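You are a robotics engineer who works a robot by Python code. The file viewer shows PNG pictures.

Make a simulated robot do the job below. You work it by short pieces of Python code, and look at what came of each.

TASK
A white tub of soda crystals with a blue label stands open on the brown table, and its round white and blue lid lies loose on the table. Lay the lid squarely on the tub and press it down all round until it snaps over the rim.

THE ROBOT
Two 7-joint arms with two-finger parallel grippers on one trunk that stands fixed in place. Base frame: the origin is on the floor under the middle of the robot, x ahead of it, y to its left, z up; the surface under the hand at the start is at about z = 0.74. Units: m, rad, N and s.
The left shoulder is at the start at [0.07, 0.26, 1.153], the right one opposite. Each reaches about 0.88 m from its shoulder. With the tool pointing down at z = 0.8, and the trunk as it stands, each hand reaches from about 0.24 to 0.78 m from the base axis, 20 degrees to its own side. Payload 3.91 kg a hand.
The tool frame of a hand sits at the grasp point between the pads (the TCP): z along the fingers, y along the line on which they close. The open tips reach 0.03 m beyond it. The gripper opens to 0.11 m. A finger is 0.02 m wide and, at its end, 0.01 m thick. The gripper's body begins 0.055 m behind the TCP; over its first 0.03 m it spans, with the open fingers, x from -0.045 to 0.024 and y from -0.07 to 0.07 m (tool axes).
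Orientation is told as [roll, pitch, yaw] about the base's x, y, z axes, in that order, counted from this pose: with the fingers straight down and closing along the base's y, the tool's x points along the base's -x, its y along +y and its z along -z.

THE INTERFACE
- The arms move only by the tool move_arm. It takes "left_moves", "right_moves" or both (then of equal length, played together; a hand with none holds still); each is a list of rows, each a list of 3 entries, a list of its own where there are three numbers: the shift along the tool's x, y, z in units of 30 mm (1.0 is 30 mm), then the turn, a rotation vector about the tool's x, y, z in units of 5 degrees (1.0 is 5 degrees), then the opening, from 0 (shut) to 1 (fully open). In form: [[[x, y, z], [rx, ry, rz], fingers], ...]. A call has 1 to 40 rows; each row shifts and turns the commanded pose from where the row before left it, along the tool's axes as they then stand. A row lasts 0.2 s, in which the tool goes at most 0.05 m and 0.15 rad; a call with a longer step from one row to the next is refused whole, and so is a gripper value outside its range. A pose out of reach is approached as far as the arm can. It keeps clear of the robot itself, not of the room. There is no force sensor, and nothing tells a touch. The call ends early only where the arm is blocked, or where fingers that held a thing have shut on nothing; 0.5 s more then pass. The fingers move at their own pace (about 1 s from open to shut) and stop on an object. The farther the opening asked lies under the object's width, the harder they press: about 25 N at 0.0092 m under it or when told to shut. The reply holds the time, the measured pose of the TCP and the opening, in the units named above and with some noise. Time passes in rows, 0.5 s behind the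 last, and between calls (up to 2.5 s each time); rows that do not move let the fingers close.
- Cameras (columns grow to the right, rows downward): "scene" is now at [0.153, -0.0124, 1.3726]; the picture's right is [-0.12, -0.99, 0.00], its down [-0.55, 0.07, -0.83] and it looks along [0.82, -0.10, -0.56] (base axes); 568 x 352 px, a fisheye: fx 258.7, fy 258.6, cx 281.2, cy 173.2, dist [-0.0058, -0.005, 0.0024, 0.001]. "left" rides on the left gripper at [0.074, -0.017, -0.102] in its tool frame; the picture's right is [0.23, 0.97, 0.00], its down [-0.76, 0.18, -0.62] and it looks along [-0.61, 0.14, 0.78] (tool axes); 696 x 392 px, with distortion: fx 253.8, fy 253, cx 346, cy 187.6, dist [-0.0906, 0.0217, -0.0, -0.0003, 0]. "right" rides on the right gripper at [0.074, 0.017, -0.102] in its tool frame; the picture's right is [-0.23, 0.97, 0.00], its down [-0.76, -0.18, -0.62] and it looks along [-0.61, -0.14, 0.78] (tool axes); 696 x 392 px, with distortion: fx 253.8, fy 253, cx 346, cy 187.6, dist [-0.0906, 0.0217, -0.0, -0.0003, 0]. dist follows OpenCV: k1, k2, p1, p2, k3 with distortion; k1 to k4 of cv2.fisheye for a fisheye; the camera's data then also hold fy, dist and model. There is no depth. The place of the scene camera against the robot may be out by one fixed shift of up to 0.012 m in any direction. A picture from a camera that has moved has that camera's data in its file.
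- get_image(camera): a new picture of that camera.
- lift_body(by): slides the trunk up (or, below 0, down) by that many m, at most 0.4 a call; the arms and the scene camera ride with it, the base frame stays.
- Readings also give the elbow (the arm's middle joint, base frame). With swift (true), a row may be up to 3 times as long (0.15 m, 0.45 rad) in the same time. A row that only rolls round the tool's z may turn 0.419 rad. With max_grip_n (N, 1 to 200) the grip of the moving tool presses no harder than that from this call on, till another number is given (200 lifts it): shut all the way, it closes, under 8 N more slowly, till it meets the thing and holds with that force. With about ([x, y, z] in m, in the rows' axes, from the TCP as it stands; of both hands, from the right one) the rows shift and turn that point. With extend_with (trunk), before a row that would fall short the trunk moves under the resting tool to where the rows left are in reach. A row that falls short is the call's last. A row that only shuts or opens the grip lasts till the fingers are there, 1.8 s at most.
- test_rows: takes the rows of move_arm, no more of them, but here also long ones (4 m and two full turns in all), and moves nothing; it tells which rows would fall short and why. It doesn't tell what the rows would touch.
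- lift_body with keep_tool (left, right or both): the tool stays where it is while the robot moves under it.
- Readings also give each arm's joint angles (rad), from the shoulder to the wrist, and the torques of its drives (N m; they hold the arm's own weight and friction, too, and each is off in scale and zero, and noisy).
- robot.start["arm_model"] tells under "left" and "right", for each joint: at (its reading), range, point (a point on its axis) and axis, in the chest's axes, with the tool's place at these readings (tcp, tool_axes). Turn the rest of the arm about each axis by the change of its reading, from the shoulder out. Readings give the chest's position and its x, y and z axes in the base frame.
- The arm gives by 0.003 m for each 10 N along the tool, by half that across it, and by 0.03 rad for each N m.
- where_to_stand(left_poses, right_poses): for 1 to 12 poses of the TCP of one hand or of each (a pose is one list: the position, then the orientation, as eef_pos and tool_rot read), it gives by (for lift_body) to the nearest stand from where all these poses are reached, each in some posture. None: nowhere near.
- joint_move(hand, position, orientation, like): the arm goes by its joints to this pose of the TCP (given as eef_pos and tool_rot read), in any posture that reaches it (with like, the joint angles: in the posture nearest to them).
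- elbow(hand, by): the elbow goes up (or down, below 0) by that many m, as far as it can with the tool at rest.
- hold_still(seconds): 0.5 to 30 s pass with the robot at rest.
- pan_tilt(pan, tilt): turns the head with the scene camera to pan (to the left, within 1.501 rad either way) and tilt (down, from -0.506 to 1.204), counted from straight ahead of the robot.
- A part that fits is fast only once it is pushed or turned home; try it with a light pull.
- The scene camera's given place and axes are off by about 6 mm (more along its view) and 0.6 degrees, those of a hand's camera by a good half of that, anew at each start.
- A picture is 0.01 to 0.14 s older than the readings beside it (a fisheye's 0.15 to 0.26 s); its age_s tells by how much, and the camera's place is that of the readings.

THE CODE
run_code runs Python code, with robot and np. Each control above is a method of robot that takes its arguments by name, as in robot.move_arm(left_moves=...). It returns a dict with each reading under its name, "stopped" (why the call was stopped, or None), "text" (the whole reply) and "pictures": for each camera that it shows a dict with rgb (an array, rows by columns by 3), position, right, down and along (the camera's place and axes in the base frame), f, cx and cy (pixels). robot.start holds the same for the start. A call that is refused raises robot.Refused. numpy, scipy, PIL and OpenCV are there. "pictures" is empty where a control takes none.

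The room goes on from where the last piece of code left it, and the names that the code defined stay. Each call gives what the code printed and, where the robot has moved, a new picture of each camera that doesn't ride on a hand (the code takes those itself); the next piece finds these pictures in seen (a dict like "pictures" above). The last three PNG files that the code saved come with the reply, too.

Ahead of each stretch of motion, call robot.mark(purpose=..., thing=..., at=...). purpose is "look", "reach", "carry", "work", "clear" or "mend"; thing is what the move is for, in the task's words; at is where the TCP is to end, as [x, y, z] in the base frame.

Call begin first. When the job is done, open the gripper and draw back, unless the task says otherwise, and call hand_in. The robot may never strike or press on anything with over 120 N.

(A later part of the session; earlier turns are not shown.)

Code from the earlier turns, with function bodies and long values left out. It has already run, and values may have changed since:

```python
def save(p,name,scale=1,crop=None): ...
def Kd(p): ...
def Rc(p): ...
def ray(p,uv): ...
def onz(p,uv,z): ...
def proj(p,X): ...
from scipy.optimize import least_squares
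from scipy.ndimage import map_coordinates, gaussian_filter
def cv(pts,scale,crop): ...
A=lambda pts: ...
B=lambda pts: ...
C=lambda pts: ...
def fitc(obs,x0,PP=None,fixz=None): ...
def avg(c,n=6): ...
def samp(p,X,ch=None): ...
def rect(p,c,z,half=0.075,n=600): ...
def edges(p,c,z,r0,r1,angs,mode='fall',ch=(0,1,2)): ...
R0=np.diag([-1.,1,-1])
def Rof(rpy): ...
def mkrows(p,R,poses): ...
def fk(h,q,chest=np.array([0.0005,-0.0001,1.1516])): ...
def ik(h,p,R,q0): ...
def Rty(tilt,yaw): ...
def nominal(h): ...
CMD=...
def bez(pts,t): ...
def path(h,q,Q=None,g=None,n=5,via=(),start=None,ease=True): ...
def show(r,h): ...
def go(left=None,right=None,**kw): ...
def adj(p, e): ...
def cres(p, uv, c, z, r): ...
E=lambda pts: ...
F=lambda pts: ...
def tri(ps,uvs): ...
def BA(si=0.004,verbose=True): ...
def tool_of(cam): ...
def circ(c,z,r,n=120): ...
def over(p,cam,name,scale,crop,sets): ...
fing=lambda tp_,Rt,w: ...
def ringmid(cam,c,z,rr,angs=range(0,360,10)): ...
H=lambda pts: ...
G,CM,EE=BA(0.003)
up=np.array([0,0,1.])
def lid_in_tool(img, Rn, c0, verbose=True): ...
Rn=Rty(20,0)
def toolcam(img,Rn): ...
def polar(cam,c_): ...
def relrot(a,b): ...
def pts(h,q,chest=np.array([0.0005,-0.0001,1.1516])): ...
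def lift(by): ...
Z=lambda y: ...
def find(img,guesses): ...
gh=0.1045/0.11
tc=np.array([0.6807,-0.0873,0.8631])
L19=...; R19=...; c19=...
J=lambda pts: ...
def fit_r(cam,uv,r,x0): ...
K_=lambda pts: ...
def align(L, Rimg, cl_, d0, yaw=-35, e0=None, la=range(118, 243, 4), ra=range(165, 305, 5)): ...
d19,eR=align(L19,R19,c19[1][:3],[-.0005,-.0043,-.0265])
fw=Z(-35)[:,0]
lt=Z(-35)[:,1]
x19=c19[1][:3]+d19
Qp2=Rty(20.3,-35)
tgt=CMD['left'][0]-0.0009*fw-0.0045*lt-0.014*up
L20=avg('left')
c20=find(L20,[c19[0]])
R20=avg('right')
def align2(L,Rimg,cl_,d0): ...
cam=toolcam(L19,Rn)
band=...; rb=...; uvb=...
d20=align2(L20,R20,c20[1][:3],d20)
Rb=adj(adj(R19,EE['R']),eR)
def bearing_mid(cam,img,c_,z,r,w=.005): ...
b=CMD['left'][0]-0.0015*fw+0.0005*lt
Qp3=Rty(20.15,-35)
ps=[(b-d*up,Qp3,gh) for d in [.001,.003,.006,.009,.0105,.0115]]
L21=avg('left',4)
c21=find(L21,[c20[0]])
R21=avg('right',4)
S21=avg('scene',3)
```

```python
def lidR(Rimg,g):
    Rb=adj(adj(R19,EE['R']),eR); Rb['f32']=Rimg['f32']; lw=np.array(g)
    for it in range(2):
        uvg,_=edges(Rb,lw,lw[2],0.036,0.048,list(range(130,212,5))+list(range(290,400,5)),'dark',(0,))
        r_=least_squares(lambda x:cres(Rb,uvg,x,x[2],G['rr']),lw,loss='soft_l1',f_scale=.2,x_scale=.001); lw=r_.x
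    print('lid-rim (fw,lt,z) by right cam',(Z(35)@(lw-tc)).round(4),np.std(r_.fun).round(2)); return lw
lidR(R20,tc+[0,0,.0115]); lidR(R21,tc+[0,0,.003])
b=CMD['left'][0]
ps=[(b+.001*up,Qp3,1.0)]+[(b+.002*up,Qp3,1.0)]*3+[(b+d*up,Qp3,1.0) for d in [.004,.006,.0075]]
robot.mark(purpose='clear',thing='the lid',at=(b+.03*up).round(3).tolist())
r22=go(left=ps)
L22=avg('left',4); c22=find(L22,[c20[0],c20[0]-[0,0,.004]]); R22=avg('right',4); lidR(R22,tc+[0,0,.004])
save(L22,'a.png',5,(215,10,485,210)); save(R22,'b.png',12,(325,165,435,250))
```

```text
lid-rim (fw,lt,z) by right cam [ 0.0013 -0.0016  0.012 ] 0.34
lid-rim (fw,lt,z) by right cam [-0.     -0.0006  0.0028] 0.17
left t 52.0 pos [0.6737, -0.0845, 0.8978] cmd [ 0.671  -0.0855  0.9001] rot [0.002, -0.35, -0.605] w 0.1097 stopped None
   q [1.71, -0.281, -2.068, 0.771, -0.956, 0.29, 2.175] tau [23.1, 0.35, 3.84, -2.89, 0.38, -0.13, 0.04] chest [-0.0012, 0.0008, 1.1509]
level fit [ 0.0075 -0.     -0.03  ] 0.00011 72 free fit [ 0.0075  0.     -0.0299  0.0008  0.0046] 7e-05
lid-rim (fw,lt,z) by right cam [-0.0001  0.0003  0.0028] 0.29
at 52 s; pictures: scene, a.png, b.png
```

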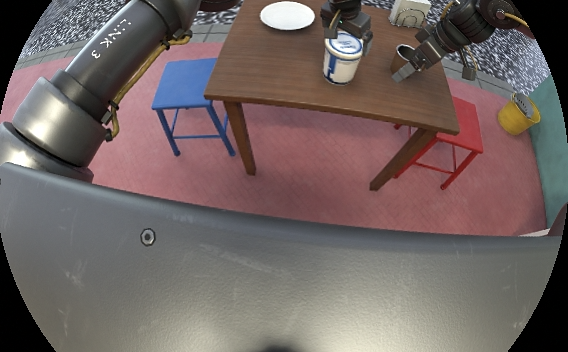

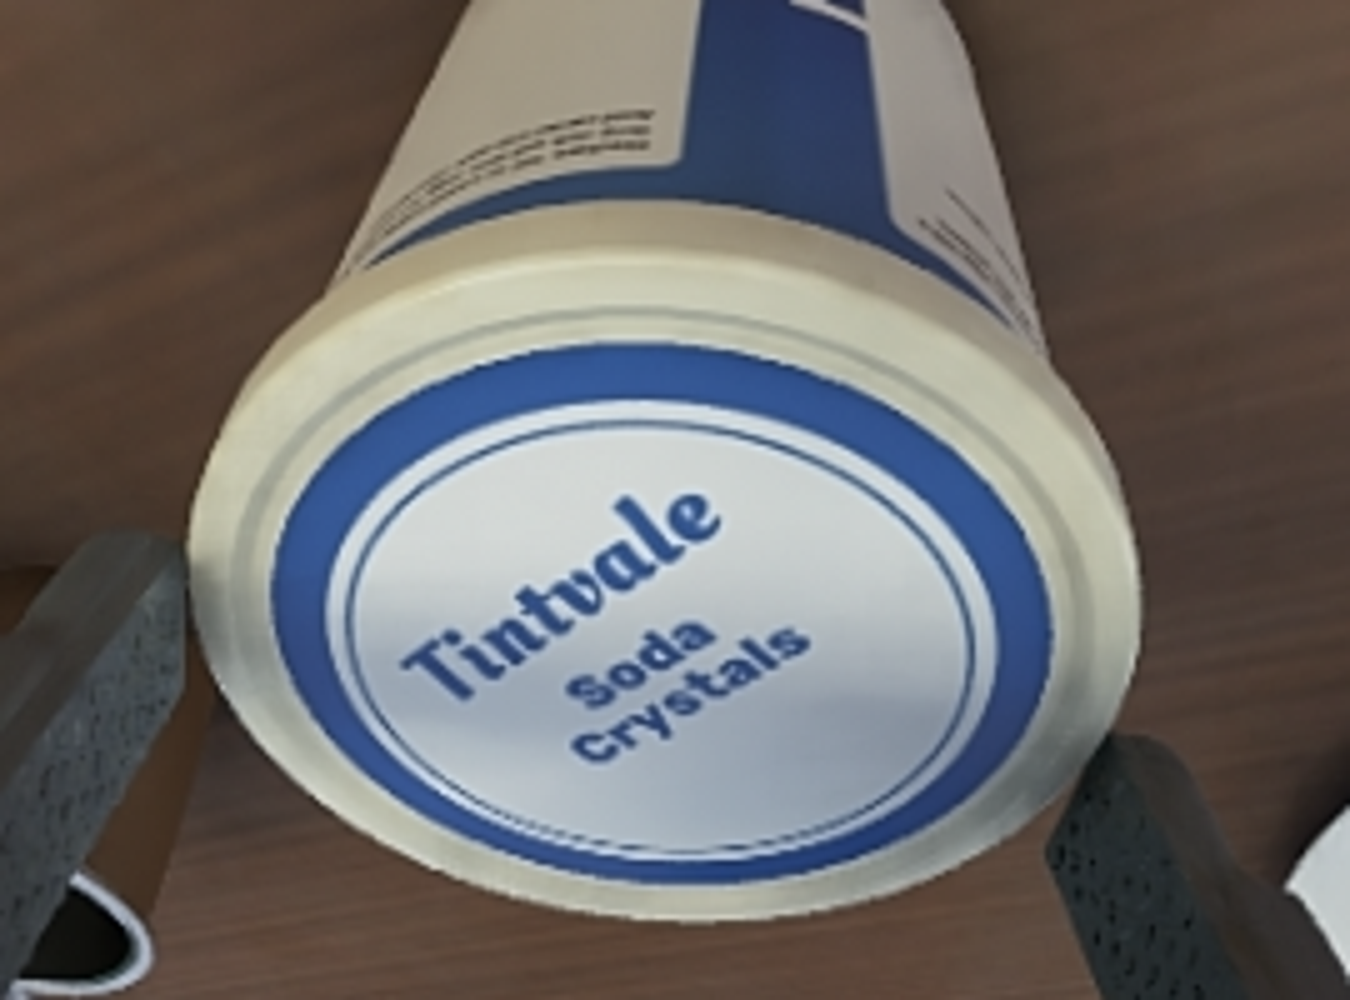

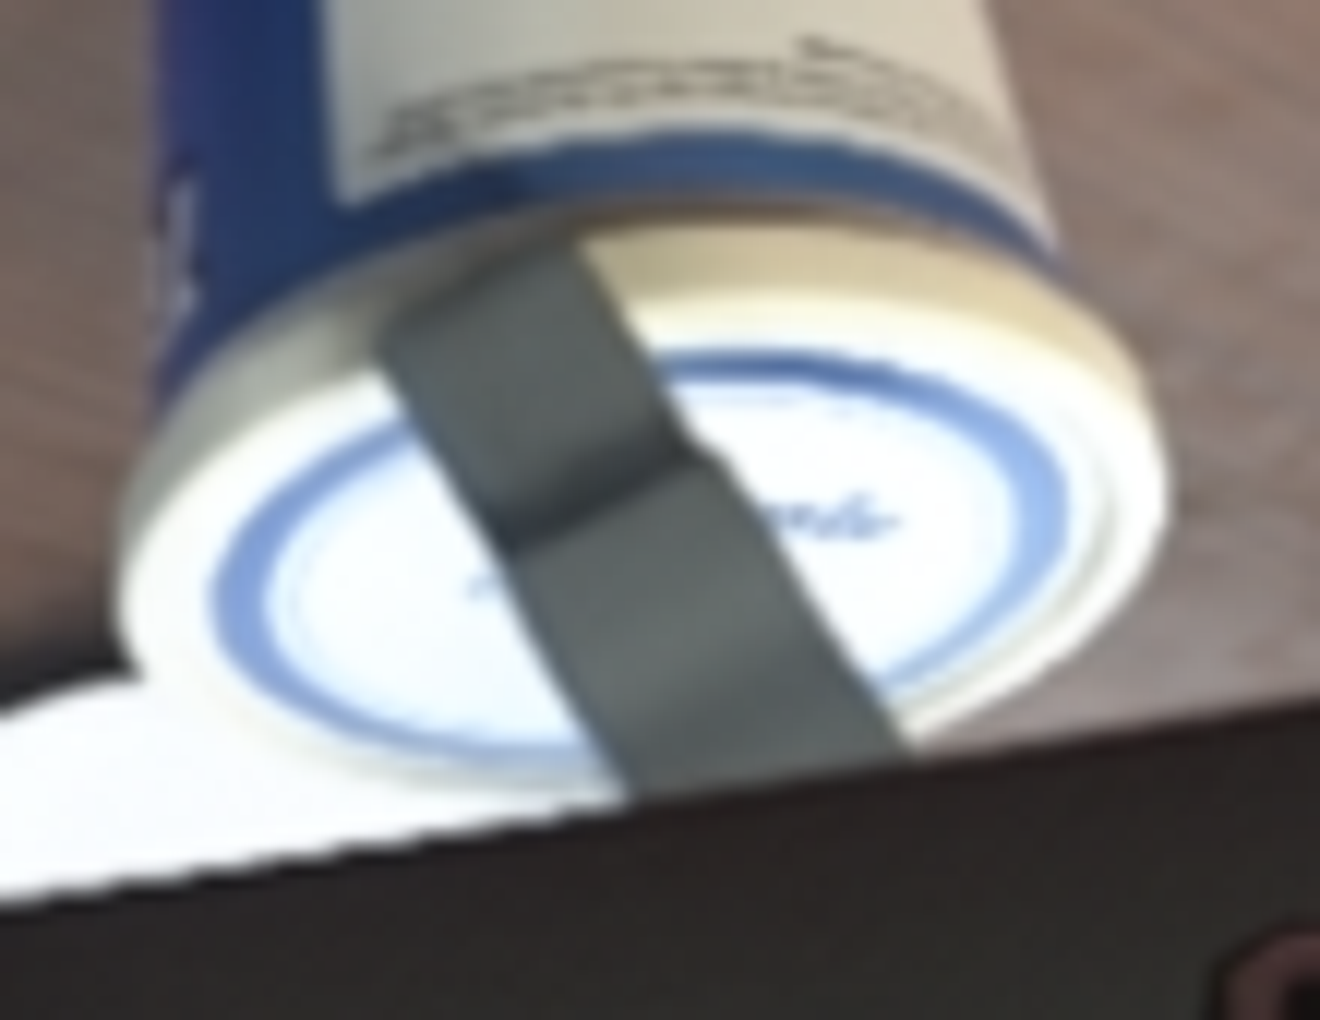

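```python
pl0=CMD['left'][0]; tl=np.array([*(tc-0.19*Z(-45)[:,0])[:2],0.885])
psl=path('left',tl,Rty(28,-45),1.0,n=12,via=[pl0+[0,0,.045],pl0+[-.03,.03,.05]]); psl+= [psl[-1]]*5
gp=0.086/0.11; Qr=Rty(0,110)
trr=tc+[0,0,.004+.03+.015]
pr0=CMD['right'][0]
psr=[(pr0,CMD['right'][1],1.0)]*4+path('right',trr,Qr,gp,n=13,via=[trr+[0,0,.035]])
print([round(np.linalg.norm((a[0]-b[0])[:2]),3) for a,b in zip(psl,psr)])
print([(round(np.linalg.norm((a[0]-tc)[:2]),3),round(a[0][2]-.035-tc[2]-.004,3)) for a in psl[:12]])
t=robot.test_rows(left_moves=mkrows(*CMD['left'][:2],psl),right_moves=mkrows(*CMD['right'][:2],psr))['text'];print(t)
ex=[(trr-.035*up,Qr,gp),(trr,Qr,gp),(trr,Rty(0,50),gp),(trr-.035*up,Rty(0,50),gp),(trr,Rty(0,-10),gp),(trr-.035*up,Rty(0,-10),gp)]
t2=robot.test_rows(left_moves=mkrows(*CMD['left'][:2],psl+[psl[-1]]*6),right_moves=mkrows(*CMD['right'][:2],psr+ex))['text'];print(t2)
if t.startswith('every') and t2.startswith('every'):
    robot.mark(purpose='reach',thing='the lid',at=trr.round(3).tolist())
    r23=go(left=psl,right=psr)
    L23=avg('left'); R23=avg('right',4); save(L23,'a.png',2); save(R23,'b.png',2)
```

```text
[np.float64(0.183), np.float64(0.183), np.float64(0.184), np.float64(0.185), np.float64(0.182), np.float64(0.172), np.float64(0.161), np.float64(0.157), np.float64(0.163), np.float64(0.177), np.float64(0.19), np.float64(0.194), np.float64(0.191), np.float64(0.19), np.float64(0.19), np.float64(0.19), np.float64(0.19)]
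[(np.float64(0.01), np.float64(0.001)), (np.float64(0.011), np.float64(0.007)), (np.float64(0.013), np.float64(0.016)), (np.float64(0.019), np.float64(0.024)), (np.float64(0.03), np.float64(0.03)), (np.float64(0.047), np.float64(0.032)), (np.float64(0.071), np.float64(0.028)), (np.float64(0.1), np.float64(0.02)), (np.float64(0.132), np.float64(0.008)), (np.float64(0.161), np.float64(-0.004)), (np.float64(0.182), np.float64(-0.013)), (np.float64(0.19), np.float64(-0.017))]
every row is in reach
every row is in reach
left t 55.8 pos [0.5489, 0.0483, 0.8828] cmd [0.5463 0.0471 0.885 ] rot [-0.004, -0.482, -0.782] w 0.1097 stopped None
   q [1.772, 0.311, -2.005, 1.873, -0.803, -0.251, 2.292] tau [19.57, -1.96, 7.24, -0.09, 0.75, -0.28, 0.06] chest [0.0011, 0.0014, 1.153]
right t 55.8 pos [0.6801, -0.0862, 0.9111] cmd [ 0.6807 -0.0873  0.9121] rot [0.001, -0.002, 1.918] w 0.0857 stopped None
   q [1.792, -0.187, -2.468, 0.703, -1.031, 0.836, 0.679] tau [27.99, 2.28, 3.26, -5.65, 0.09, -0.13, 0.19] chest [0.0011, 0.0014, 1.153]
at 56 s; pictures: scene, a.png, b.png
```

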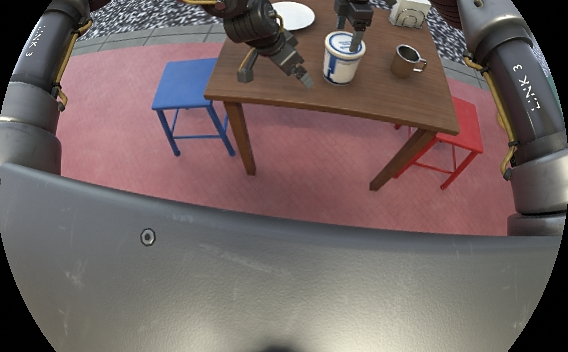

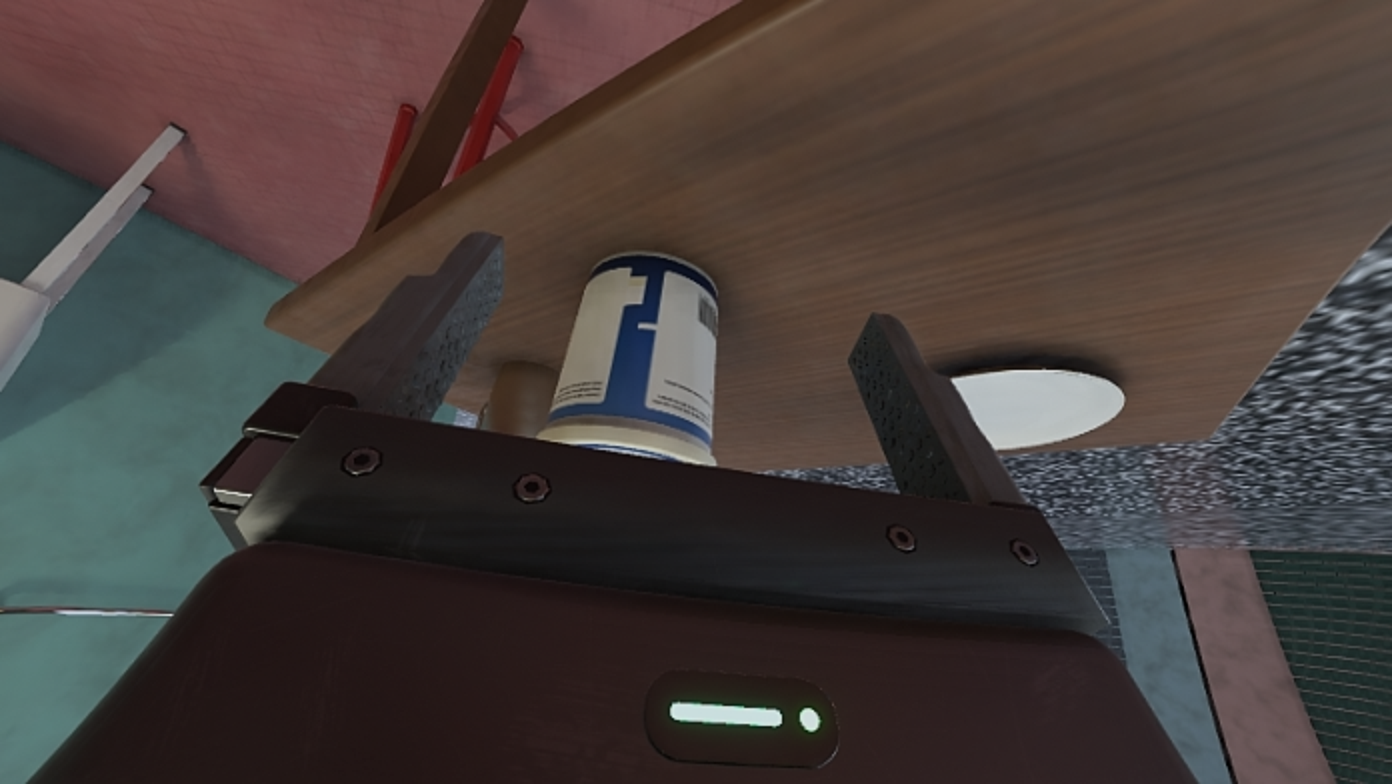

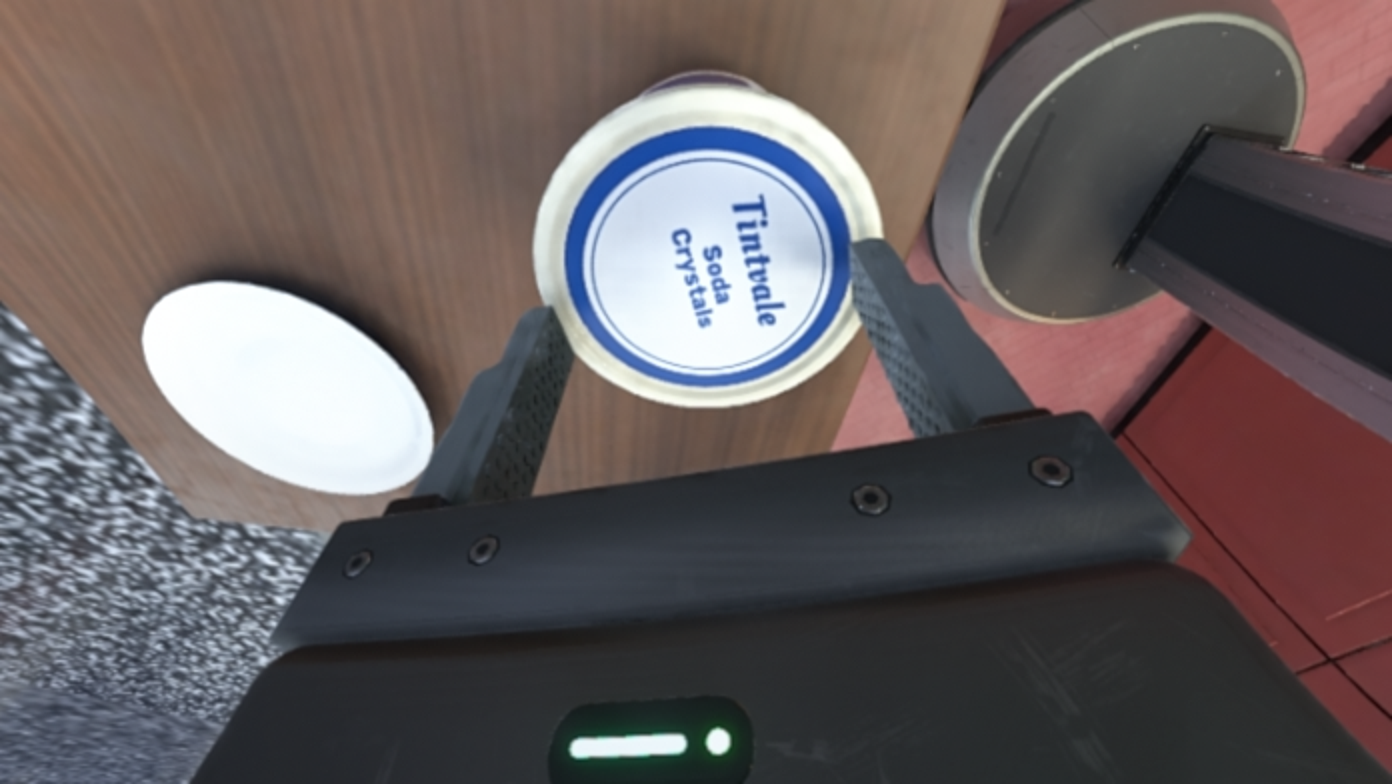

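```python
CTR=dict(R23); CTR['position']=np.array([0.074,0.0168,-0.1018]); M=np.array([[-0.2265,0.974,0],[-0.7624,-0.1773,-0.6223],[-0.6061,-0.141,0.7828]])
U,_,Vt=np.linalg.svd(M); CTR['right'],CTR['down'],CTR['along']=U@Vt
def toolcamR(img,e=np.zeros(6)):
    ct=adj(CTR,e); cam=dict(ct); cam['rgb']=img['rgb'];cam['f32']=img['f32']
    cam['position']=R0@ct['position']; cam['right'],cam['down'],cam['along']=Rc(ct)@R0.T; return cam
def ringfit(cam,c0):
    c_=np.array(c0,float)
    for it in range(4):
        uv=edges(cam,c_[:2],c_[2],0.034,0.050,range(0,360,10),'dark',(0,))[0] if it==0 else ringmid(cam,c_[:2],c_[2],G['rr'],[a for a in range(0,360,5) if abs(a-80)>30 and abs(a-280)>30])
        r_=least_squares(lambda x:np.linalg.norm(onz(cam,uv,x[2])[:,:2]-x[:2],axis=1)-G['rr'],c_,loss='soft_l1',f_scale=.0003); c_=r_.x
    def f(x):
        n=np.array([x[3],x[4],1.]);d=ray(cam,uv);o=cam['position'];X=o+d*(((x[:3]-o)@n)/(d@n))[:,None]
        return np.linalg.norm(X-x[:3],axis=1)-G['rr']
    r5=least_squares(f,np.r_[c_,0,0],loss='soft_l1',f_scale=.0003,x_scale=[1,1,1,20,20],gtol=1e-15,xtol=1e-12)
    print('ring',c_.round(4),np.std(r_.fun).round(5),r5.x.round(4)); return c_
cam=toolcamR(R23); cr=ringfit(cam,[0,0,-.046])
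over(R23,cam,'a.png',6,(240,25,470,215),[(circ(cr,cr[2],G['rr']),(255,0,0)),(fing(np.zeros(3),R0,.0858),(255,255,0))])
save(L23,'b.png',13,(260,180,370,245))
Lw=adj(L23,EE['L'])
def profile(img,angs=(95,115,135,155,175),pr=True):
    q=dict(Lw); q['f32']=img['f32']; zs=np.arange(-.022,.012,.0001); o=[]
    for a in angs:
        v=np.mean([samp(q,np.c_[np.full(len(zs),tc[0]+.052*np.cos(np.radians(a+k))),np.full(len(zs),tc[1]+.052*np.sin(np.radians(a+k))),tc[2]+zs]) for k in(-6,-3,0,3,6)],0)[:,0]
        o.append(v)
    return zs,np.array(o)
from scipy.signal import find_peaks
def steps(img):
    zs,o=profile(img)
    for v in o:
        g=np.gradient(gaussian_filter(v,3)); i,_=find_peaks(np.abs(g),height=.7); print([(round(zs[k]*1000,1),round(g[k],1)) for k in i].__repr__().replace('np.float64',''))
steps(L23)
```

```text
ring [ 0.0004  0.0044 -0.043 ] 7e-05 [ 0.0004  0.0043 -0.043   0.0007 -0.0079]
[((-21.7), (-1.2)), ((-20.3), (3.4)), ((-16.6), (-5.8)), ((-9.7), (3.7)), ((-4.6), (1.6)), ((2.8), (2.4)), ((5.2), (-7.8))]
[((-20.9), (3.2)), ((-17.2), (-7.1)), ((-10.1), (3.7)), ((-4.6), (2.3)), ((3.3), (2.7)), ((5.9), (-7.9)), ((8.5), (-2.6))]
[((-17.6), (-2.2)), ((-10.3), (3.6)), ((-4.5), (3.0)), ((3.6), (3.2)), ((5.6), (-11.3)), ((7.1), (10.6)), ((8.8), (-11.7)), ((10.6), (1.5))]
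[((-17.5), (-1.2)), ((-10.5), (2.8)), ((-4.6), (4.2)), ((3.5), (3.4)), ((5.5), (-11.7)), ((7.0), (6.9)), ((8.4), (-8.9)), ((9.9), (1.3))]
[((-21.4), (3.8)), ((-17.4), (-5.0)), ((-10.7), (2.7)), ((-4.9), (3.2)), ((3.6), (1.9)), ((5.4), (-9.9))]
at 56 s; pictures: a.png, b.png
```

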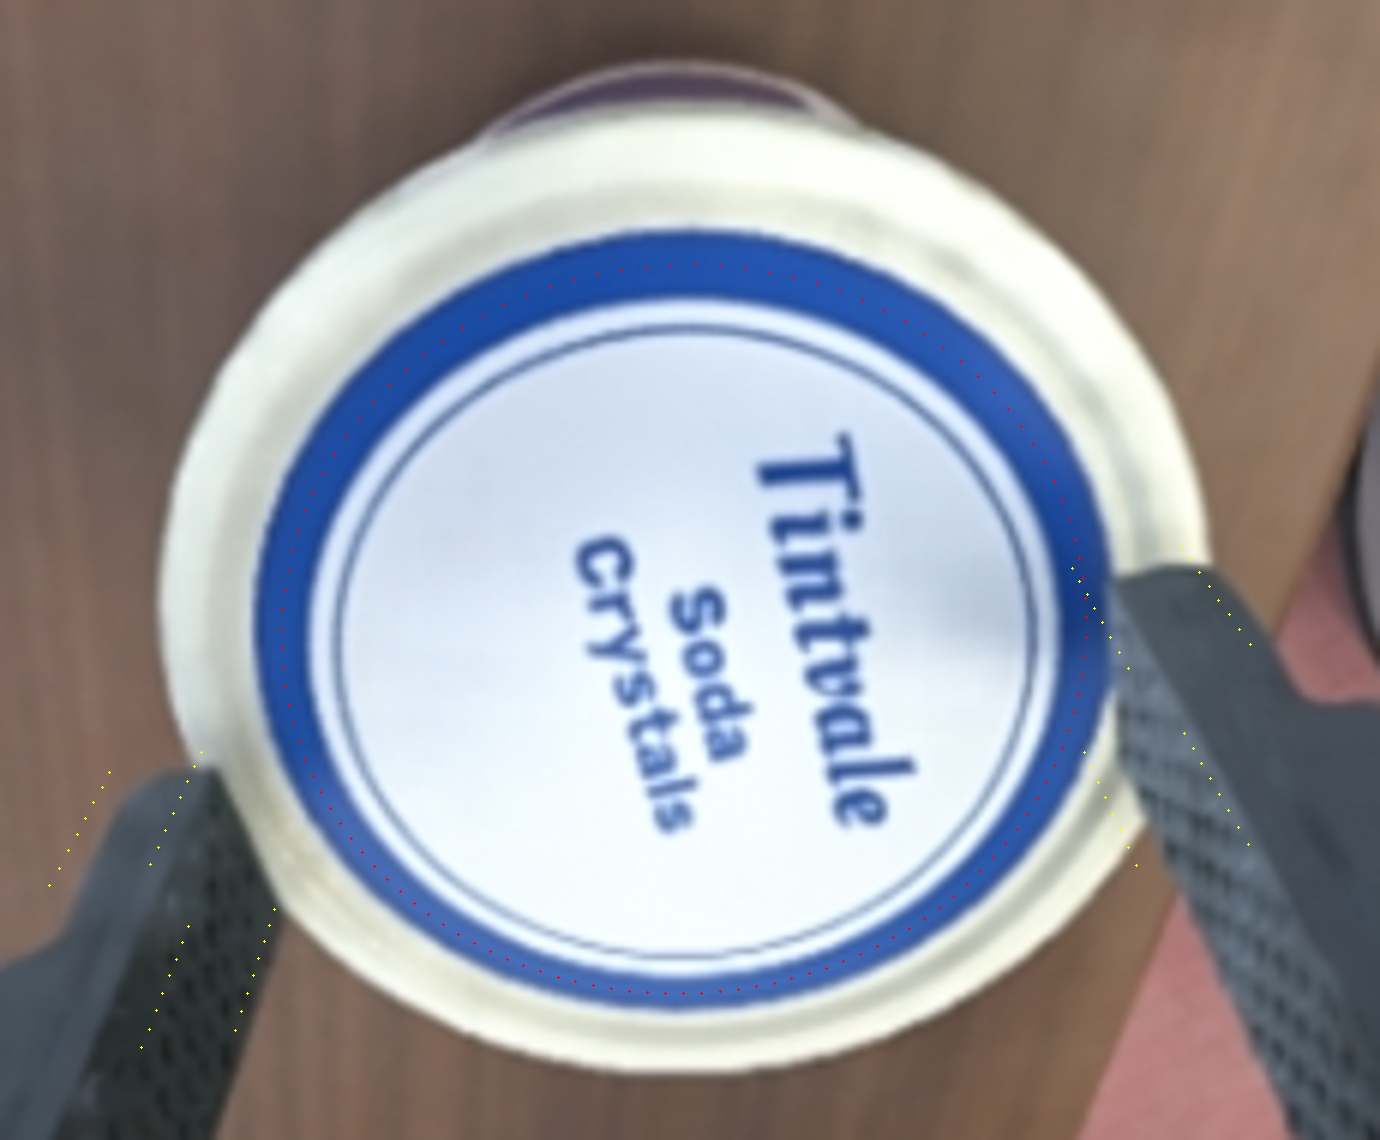

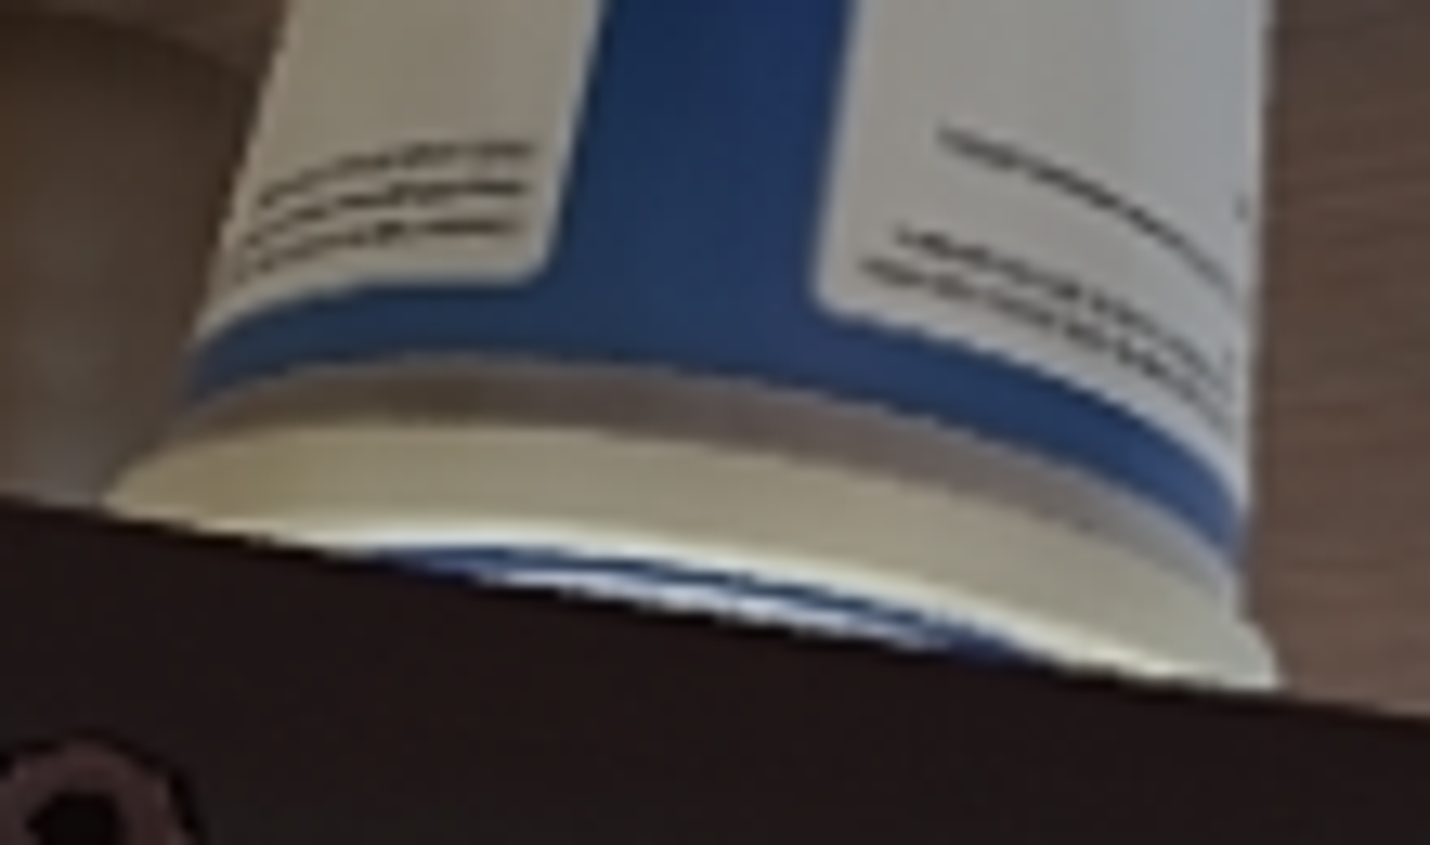

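```python
foR=cv([(215,768),(287,905),(1110,577),(1119,755)],6,(240,25))
fmR=np.array([[.0093,-.0429,.0293],[-.0093,-.0429,.0293],[.0093,.0429,.0293],[-.0093,.0429,.0293]])
r_=least_squares(lambda e:np.r_[(proj(adj(CTR,e),fmR)-foR).ravel()/.5,e/np.r_[[.003]*3,[.005]*3]],np.zeros(6),x_scale=.001); eRt=r_.x; print(eRt.round(4),r_.fun[:8].round(1))
cr=ringfit(toolcamR(R23,eRt),[0,0.001,-.045]); cr0=cr
def jac(h,q):
    q=np.array(q,float); p0,Ra=fk(h,q); J_=[]
    for i in range(7):
        d=np.zeros(7);d[i]=1e-5;p1,Rb=fk(h,q+d);J_.append((p1-p0)/1e-5)
    return np.array(J_)
def force(h,r,ref): return np.linalg.lstsq(jac(h,r[h+'_joint angles']),np.array(r[h+'_joint torques'])-ref[h+'_joint torques'],rcond=None)[0].round(1)
if np.abs(cr[:2]).max()<.004:
    ctr=CMD['right'][0]+Z(110)@np.r_[cr[:2],0]; ztouch=CMD['right'][0][2]+cr[2]+.001+.03
    at=lambda dz:np.array([ctr[0],ctr[1],ztouch+dz]); print(at(0))
    robot.mark(purpose='work',thing='the lid',at=at(-.002).round(3).tolist())
    r24=go(right=[(at(d),Qr,gp) for d in [.011,.006,.002,-.001,-.004,-.007,-.010,-.012,-.013]],max_grip_n=200)
    print('F',force('right',r24,r23))
    L24=avg('left',3); steps(L24); save(L24,'b.png',13,(260,180,370,245))
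    R24=avg('right',2); ringfit(toolcamR(R24,eRt),[0,0,-.031]); save(R24,'a.png',5,(240,25,470,235))
```

```text
[-0.0021 -0.0009  0.0029 -0.0017 -0.0016 -0.0019] [ 0.7 -1.8 -0.4  2.3 -0.2  0.4 -0.3 -0.8]
ring [ 0.0011  0.0017 -0.0456] 6e-05 [ 0.0011  0.0017 -0.0456 -0.0001 -0.0056]
[ 0.67869084 -0.08681079  0.8974707 ]
right t 58.0 pos [0.6781, -0.0868, 0.8986] cmd [ 0.6787 -0.0868  0.8845] rot [-0.004, 0.002, 1.915] w 0.0856 stopped None
   q [1.765, -0.185, -2.463, 0.695, -1.023, 0.81, 0.682] tau [11.13, 0.69, 2.12, 0.21, -0.27, 0.3, 0.28] chest [-0.0028, 0.0011, 1.1534]
F [ -1.8   0.5 -26.7]
[((-21.3), (3.2)), ((-17.6), (-6.0)), ((-10.7), (3.6)), ((-7.0), (1.8)), ((0.9), (2.0)), ((4.6), (-8.4))]
[((-21.5), (3.2)), ((-18.1), (-6.6)), ((-10.9), (3.8)), ((-6.7), (2.8)), ((1.1), (2.8)), ((3.8), (-10.4)), ((5.6), (8.5)), ((7.8), (-8.4)), ((10.0), (0.8))]
[((-18.3), (-1.7)), ((-11.1), (3.6)), ((-6.6), (3.9)), ((1.6), (3.2)), ((3.5), (-11.9)), ((5.1), (10.8)), ((8.8), (-11.6)), ((10.6), (1.5))]
[((-21.4), (0.9)), ((-18.1), (-2.2)), ((-11.2), (2.6)), ((-6.7), (4.7)), ((1.4), (3.1)), ((3.5), (-10.9)), ((5.3), (10.2)), ((8.0), (-11.2)), ((9.9), (1.1))]
[((-21.5), (3.8)), ((-17.9), (-5.0)), ((-11.1), (2.6)), ((-6.9), (4.1)), ((0.7), (2.5)), ((4.2), (-6.7)), ((6.6), (-1.8))]
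ring [ 0.0006  0.     -0.0336] 8e-05 [ 0.0006 -0.0001 -0.0338 -0.005  -0.008 ]
at 58 s; pictures: scene, b.png, a.png
```

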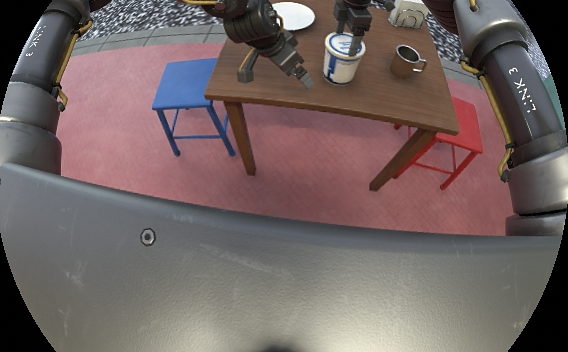

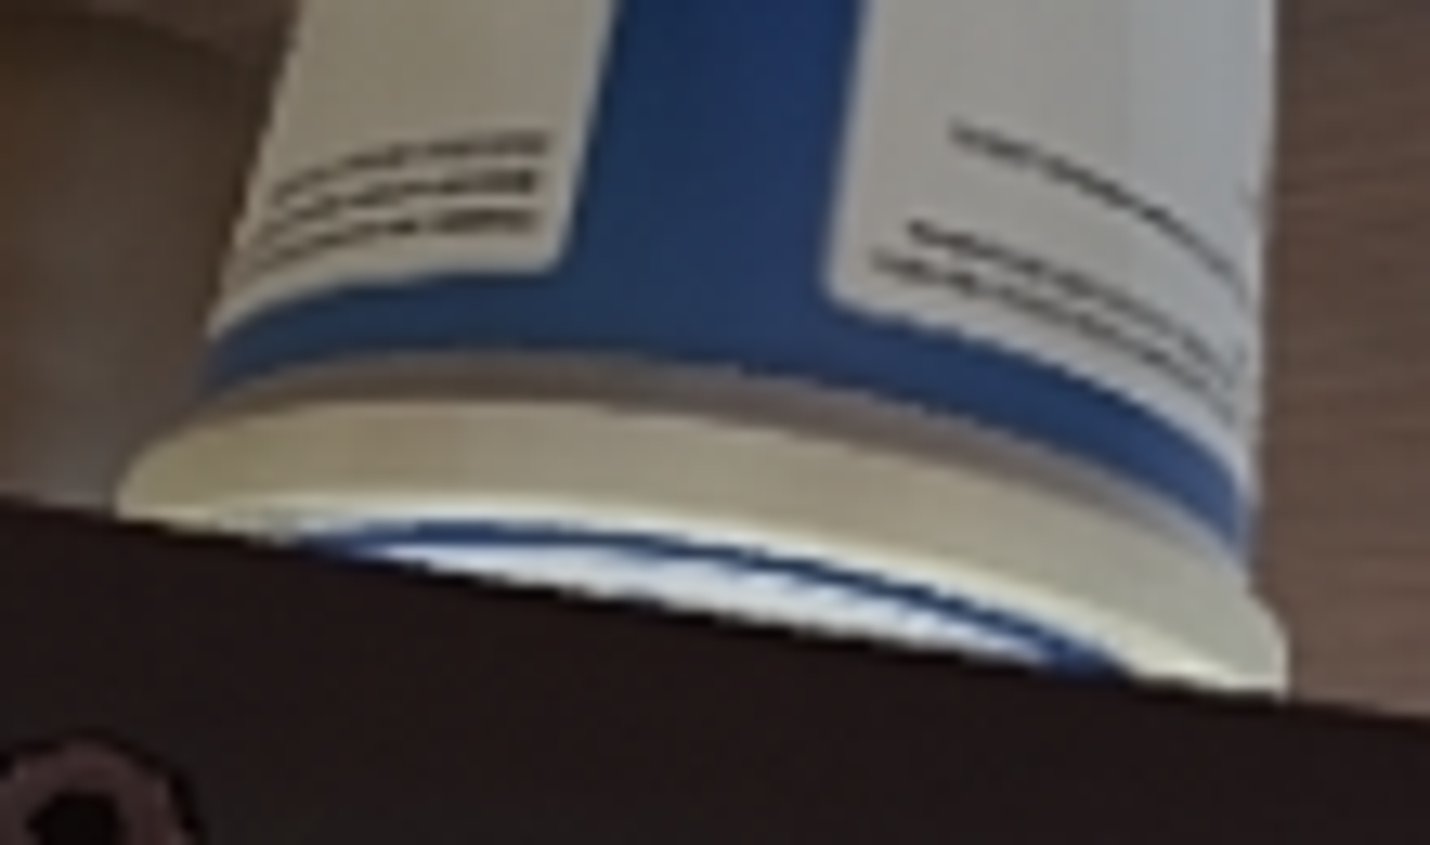

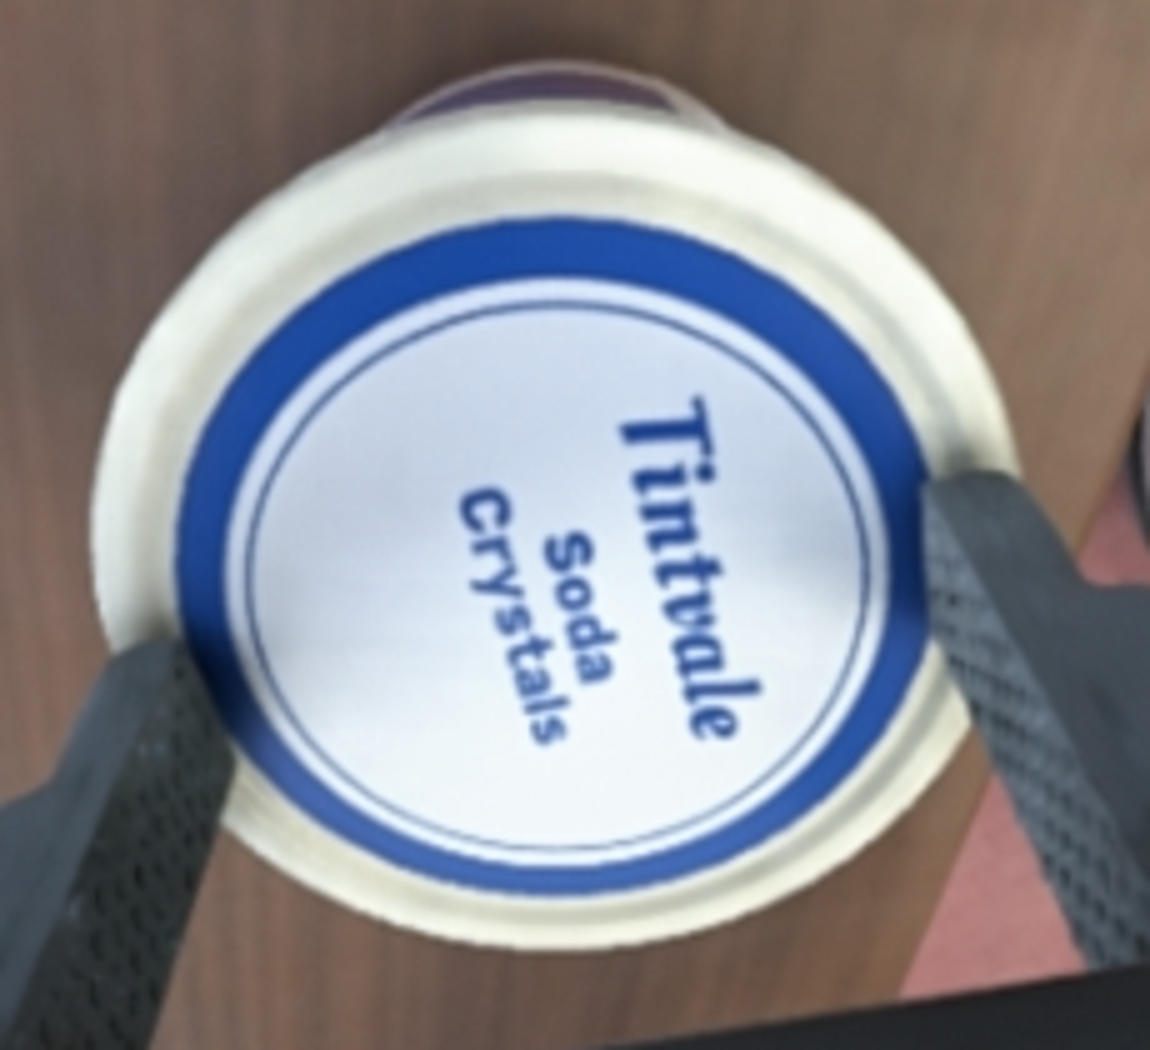

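```python
def hop(y0,y1):
    ds=[-.009,-.002,.005,.009,.011,.011,.010,.008,.006]; fs=[0,0,0,.07,.27,.53,.78,.95,1]
    return [(at(d),Rty(0,y0+(y1-y0)*f_),gp) for d,f_ in zip(ds,fs)]
robot.mark(purpose='work',thing='the lid',at=at(0).round(3).tolist())
r25=go(right=hop(110,50))
L25=avg('left',3); steps(L25); save(L25,'b.png',13,(260,180,370,245))
R25=avg('right',2); cr=ringfit(toolcamR(R25,eRt),[0,0,-.039])
```

```text
right t 60.2 pos [0.6785, -0.0865, 0.9028] cmd [ 0.6787 -0.0868  0.9035] rot [0.0, -0.003, 0.872] w 0.0857 stopped None
   q [1.719, -0.204, -2.334, 0.548, -1.23, 0.744, 1.525] tau [27.7, 1.24, 3.08, -5.57, 0.22, -0.05, 0.2] chest [0.0017, -0.0006, 1.1542]
[((-20.4), (3.1)), ((-16.7), (-6.4)), ((-9.7), (3.9)), ((-6.1), (1.6)), ((2.0), (2.5)), ((5.0), (-7.9))]
[((-21.0), (3.4)), ((-17.3), (-7.0)), ((-10.3), (3.7)), ((-6.0), (2.5)), ((1.8), (2.4)), ((4.5), (-8.0)), ((6.2), (4.8)), ((8.0), (-5.6))]
[((-21.3), (0.8)), ((-17.7), (-2.2)), ((-10.4), (3.5)), ((-5.9), (3.7)), ((1.2), (1.6)), ((4.1), (-8.0)), ((5.9), (6.8)), ((8.4), (-6.9))]
[((-17.9), (-1.3)), ((-10.8), (2.4)), ((-6.2), (4.4)), ((1.2), (1.9)), ((4.1), (-9.0)), ((5.9), (7.5)), ((8.0), (-9.7)), ((9.7), (1.2))]
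[((-21.5), (3.8)), ((-17.6), (-4.9)), ((-10.9), (2.8)), ((-6.6), (3.3)), ((1.3), (1.7)), ((4.7), (-7.9))]
ring [ 0.0011 -0.002  -0.0381] 5e-05 [ 0.0011 -0.002  -0.0381 -0.0005 -0.0047]
at 60 s; pictures: scene, b.png
```

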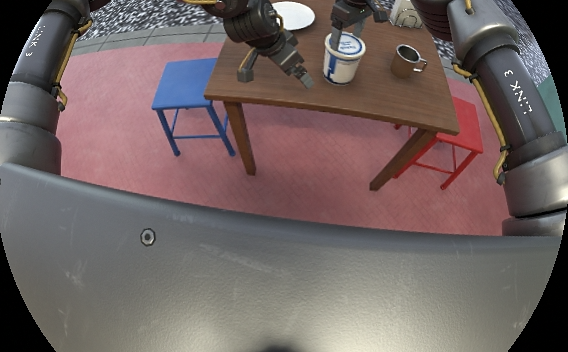

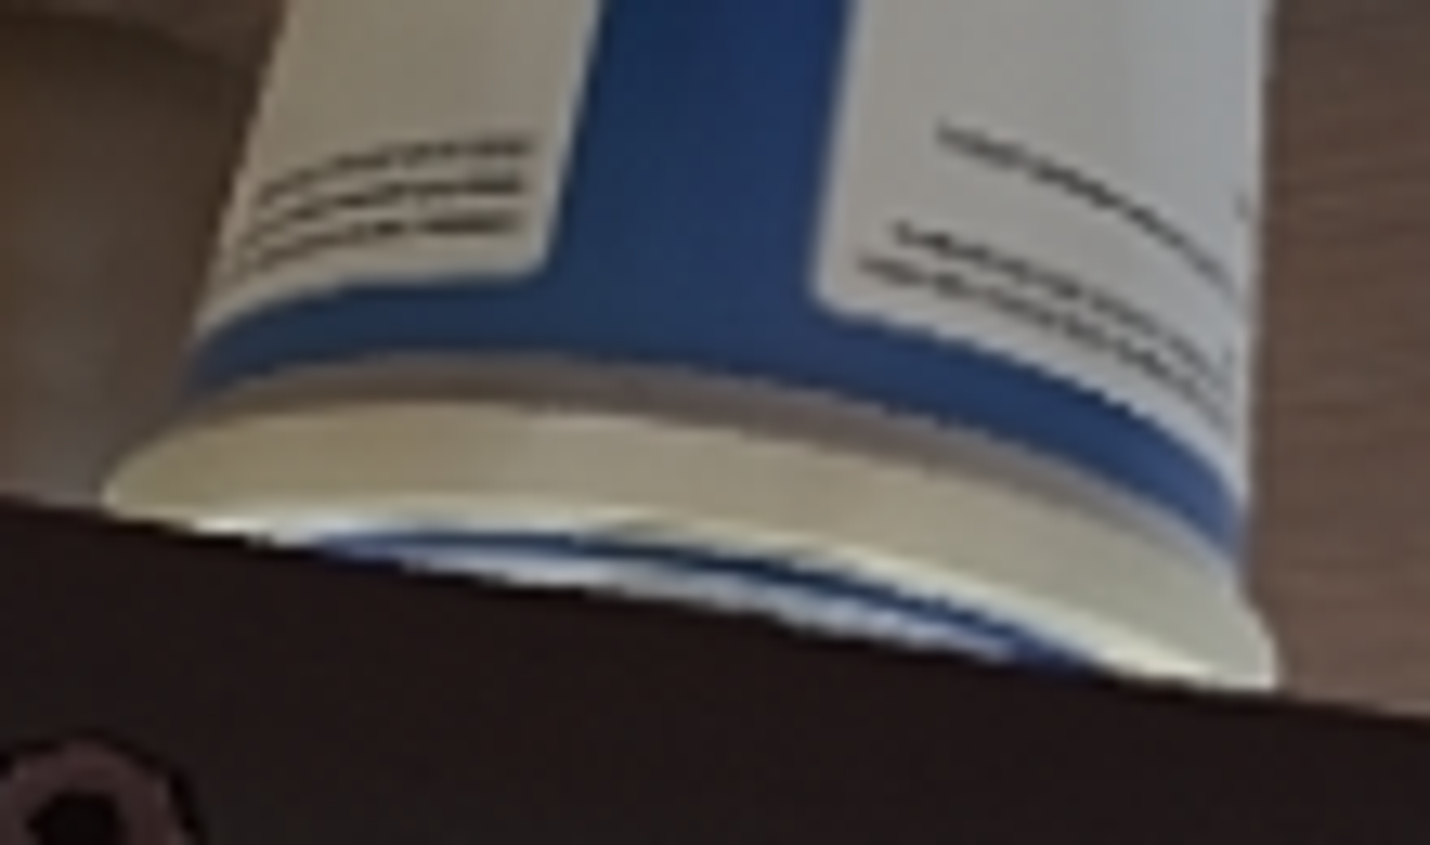

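```python
ctr=np.array([0.6800,-0.0871,0])
Q=Rty(0,50)
r26=go(right=[(at(d),Q,gp) for d in [.003,-.001,-.005,-.009,-.013,-.0165,-.019]])
print('F',force('right',r26,r25))
L26=avg('left',3); steps(L26); save(L26,'b.png',13,(260,180,370,245))
R26=avg('right',2); ringfit(toolcamR(R26,eRt),[0,0,-.033]); save(R26,'a.png',5,(240,25,470,235))
```

```text
right t 61.9 pos [0.6791, -0.0863, 0.8992] cmd [ 0.68   -0.0871  0.8785] rot [-0.001, -0.012, 0.872] w 0.0857 stopped None
   q [1.698, -0.218, -2.374, 0.51, -1.203, 0.777, 1.529] tau [4.77, 0.18, 1.2, 0.67, 0.29, -0.28, 0.21] chest [-0.005, 0.0014, 1.154]
F [  2.6   0.4 -38.4]
[((-19.0), (-7.2)), ((-12.1), (3.7)), ((-8.5), (1.9)), ((-0.6), (2.3)), ((1.1), (-1.0)), ((3.6), (-7.3))]
[((-19.2), (-6.2)), ((-12.0), (4.0)), ((-7.8), (2.9)), ((-0.3), (2.6)), ((2.6), (-8.6)), ((4.4), (6.8)), ((7.8), (-7.5))]
[((-19.2), (-1.2)), ((-12.1), (3.3)), ((-7.6), (4.0)), ((-0.6), (1.9)), ((1.2), (-6.7)), ((3.4), (0.7)), ((8.9), (-2.8))]
[((-18.7), (-2.1)), ((-12.0), (2.3)), ((-7.7), (4.3)), ((-0.3), (1.7)), ((2.7), (-7.1)), ((4.3), (6.1)), ((6.2), (2.1)), ((8.0), (-8.8)), ((9.7), (1.0))]
[((-21.6), (1.9)), ((-18.3), (-5.1)), ((-11.6), (2.4)), ((-7.6), (3.3)), ((0.1), (1.7)), ((1.6), (0.7)), ((3.6), (-4.9)), ((6.6), (-3.0)), ((8.1), (0.8))]
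ring [ 0.0009 -0.0013 -0.0341] 9e-05 [ 0.0008 -0.0013 -0.0337  0.0078 -0.0067]
at 62 s; pictures: scene, b.png, a.png
```

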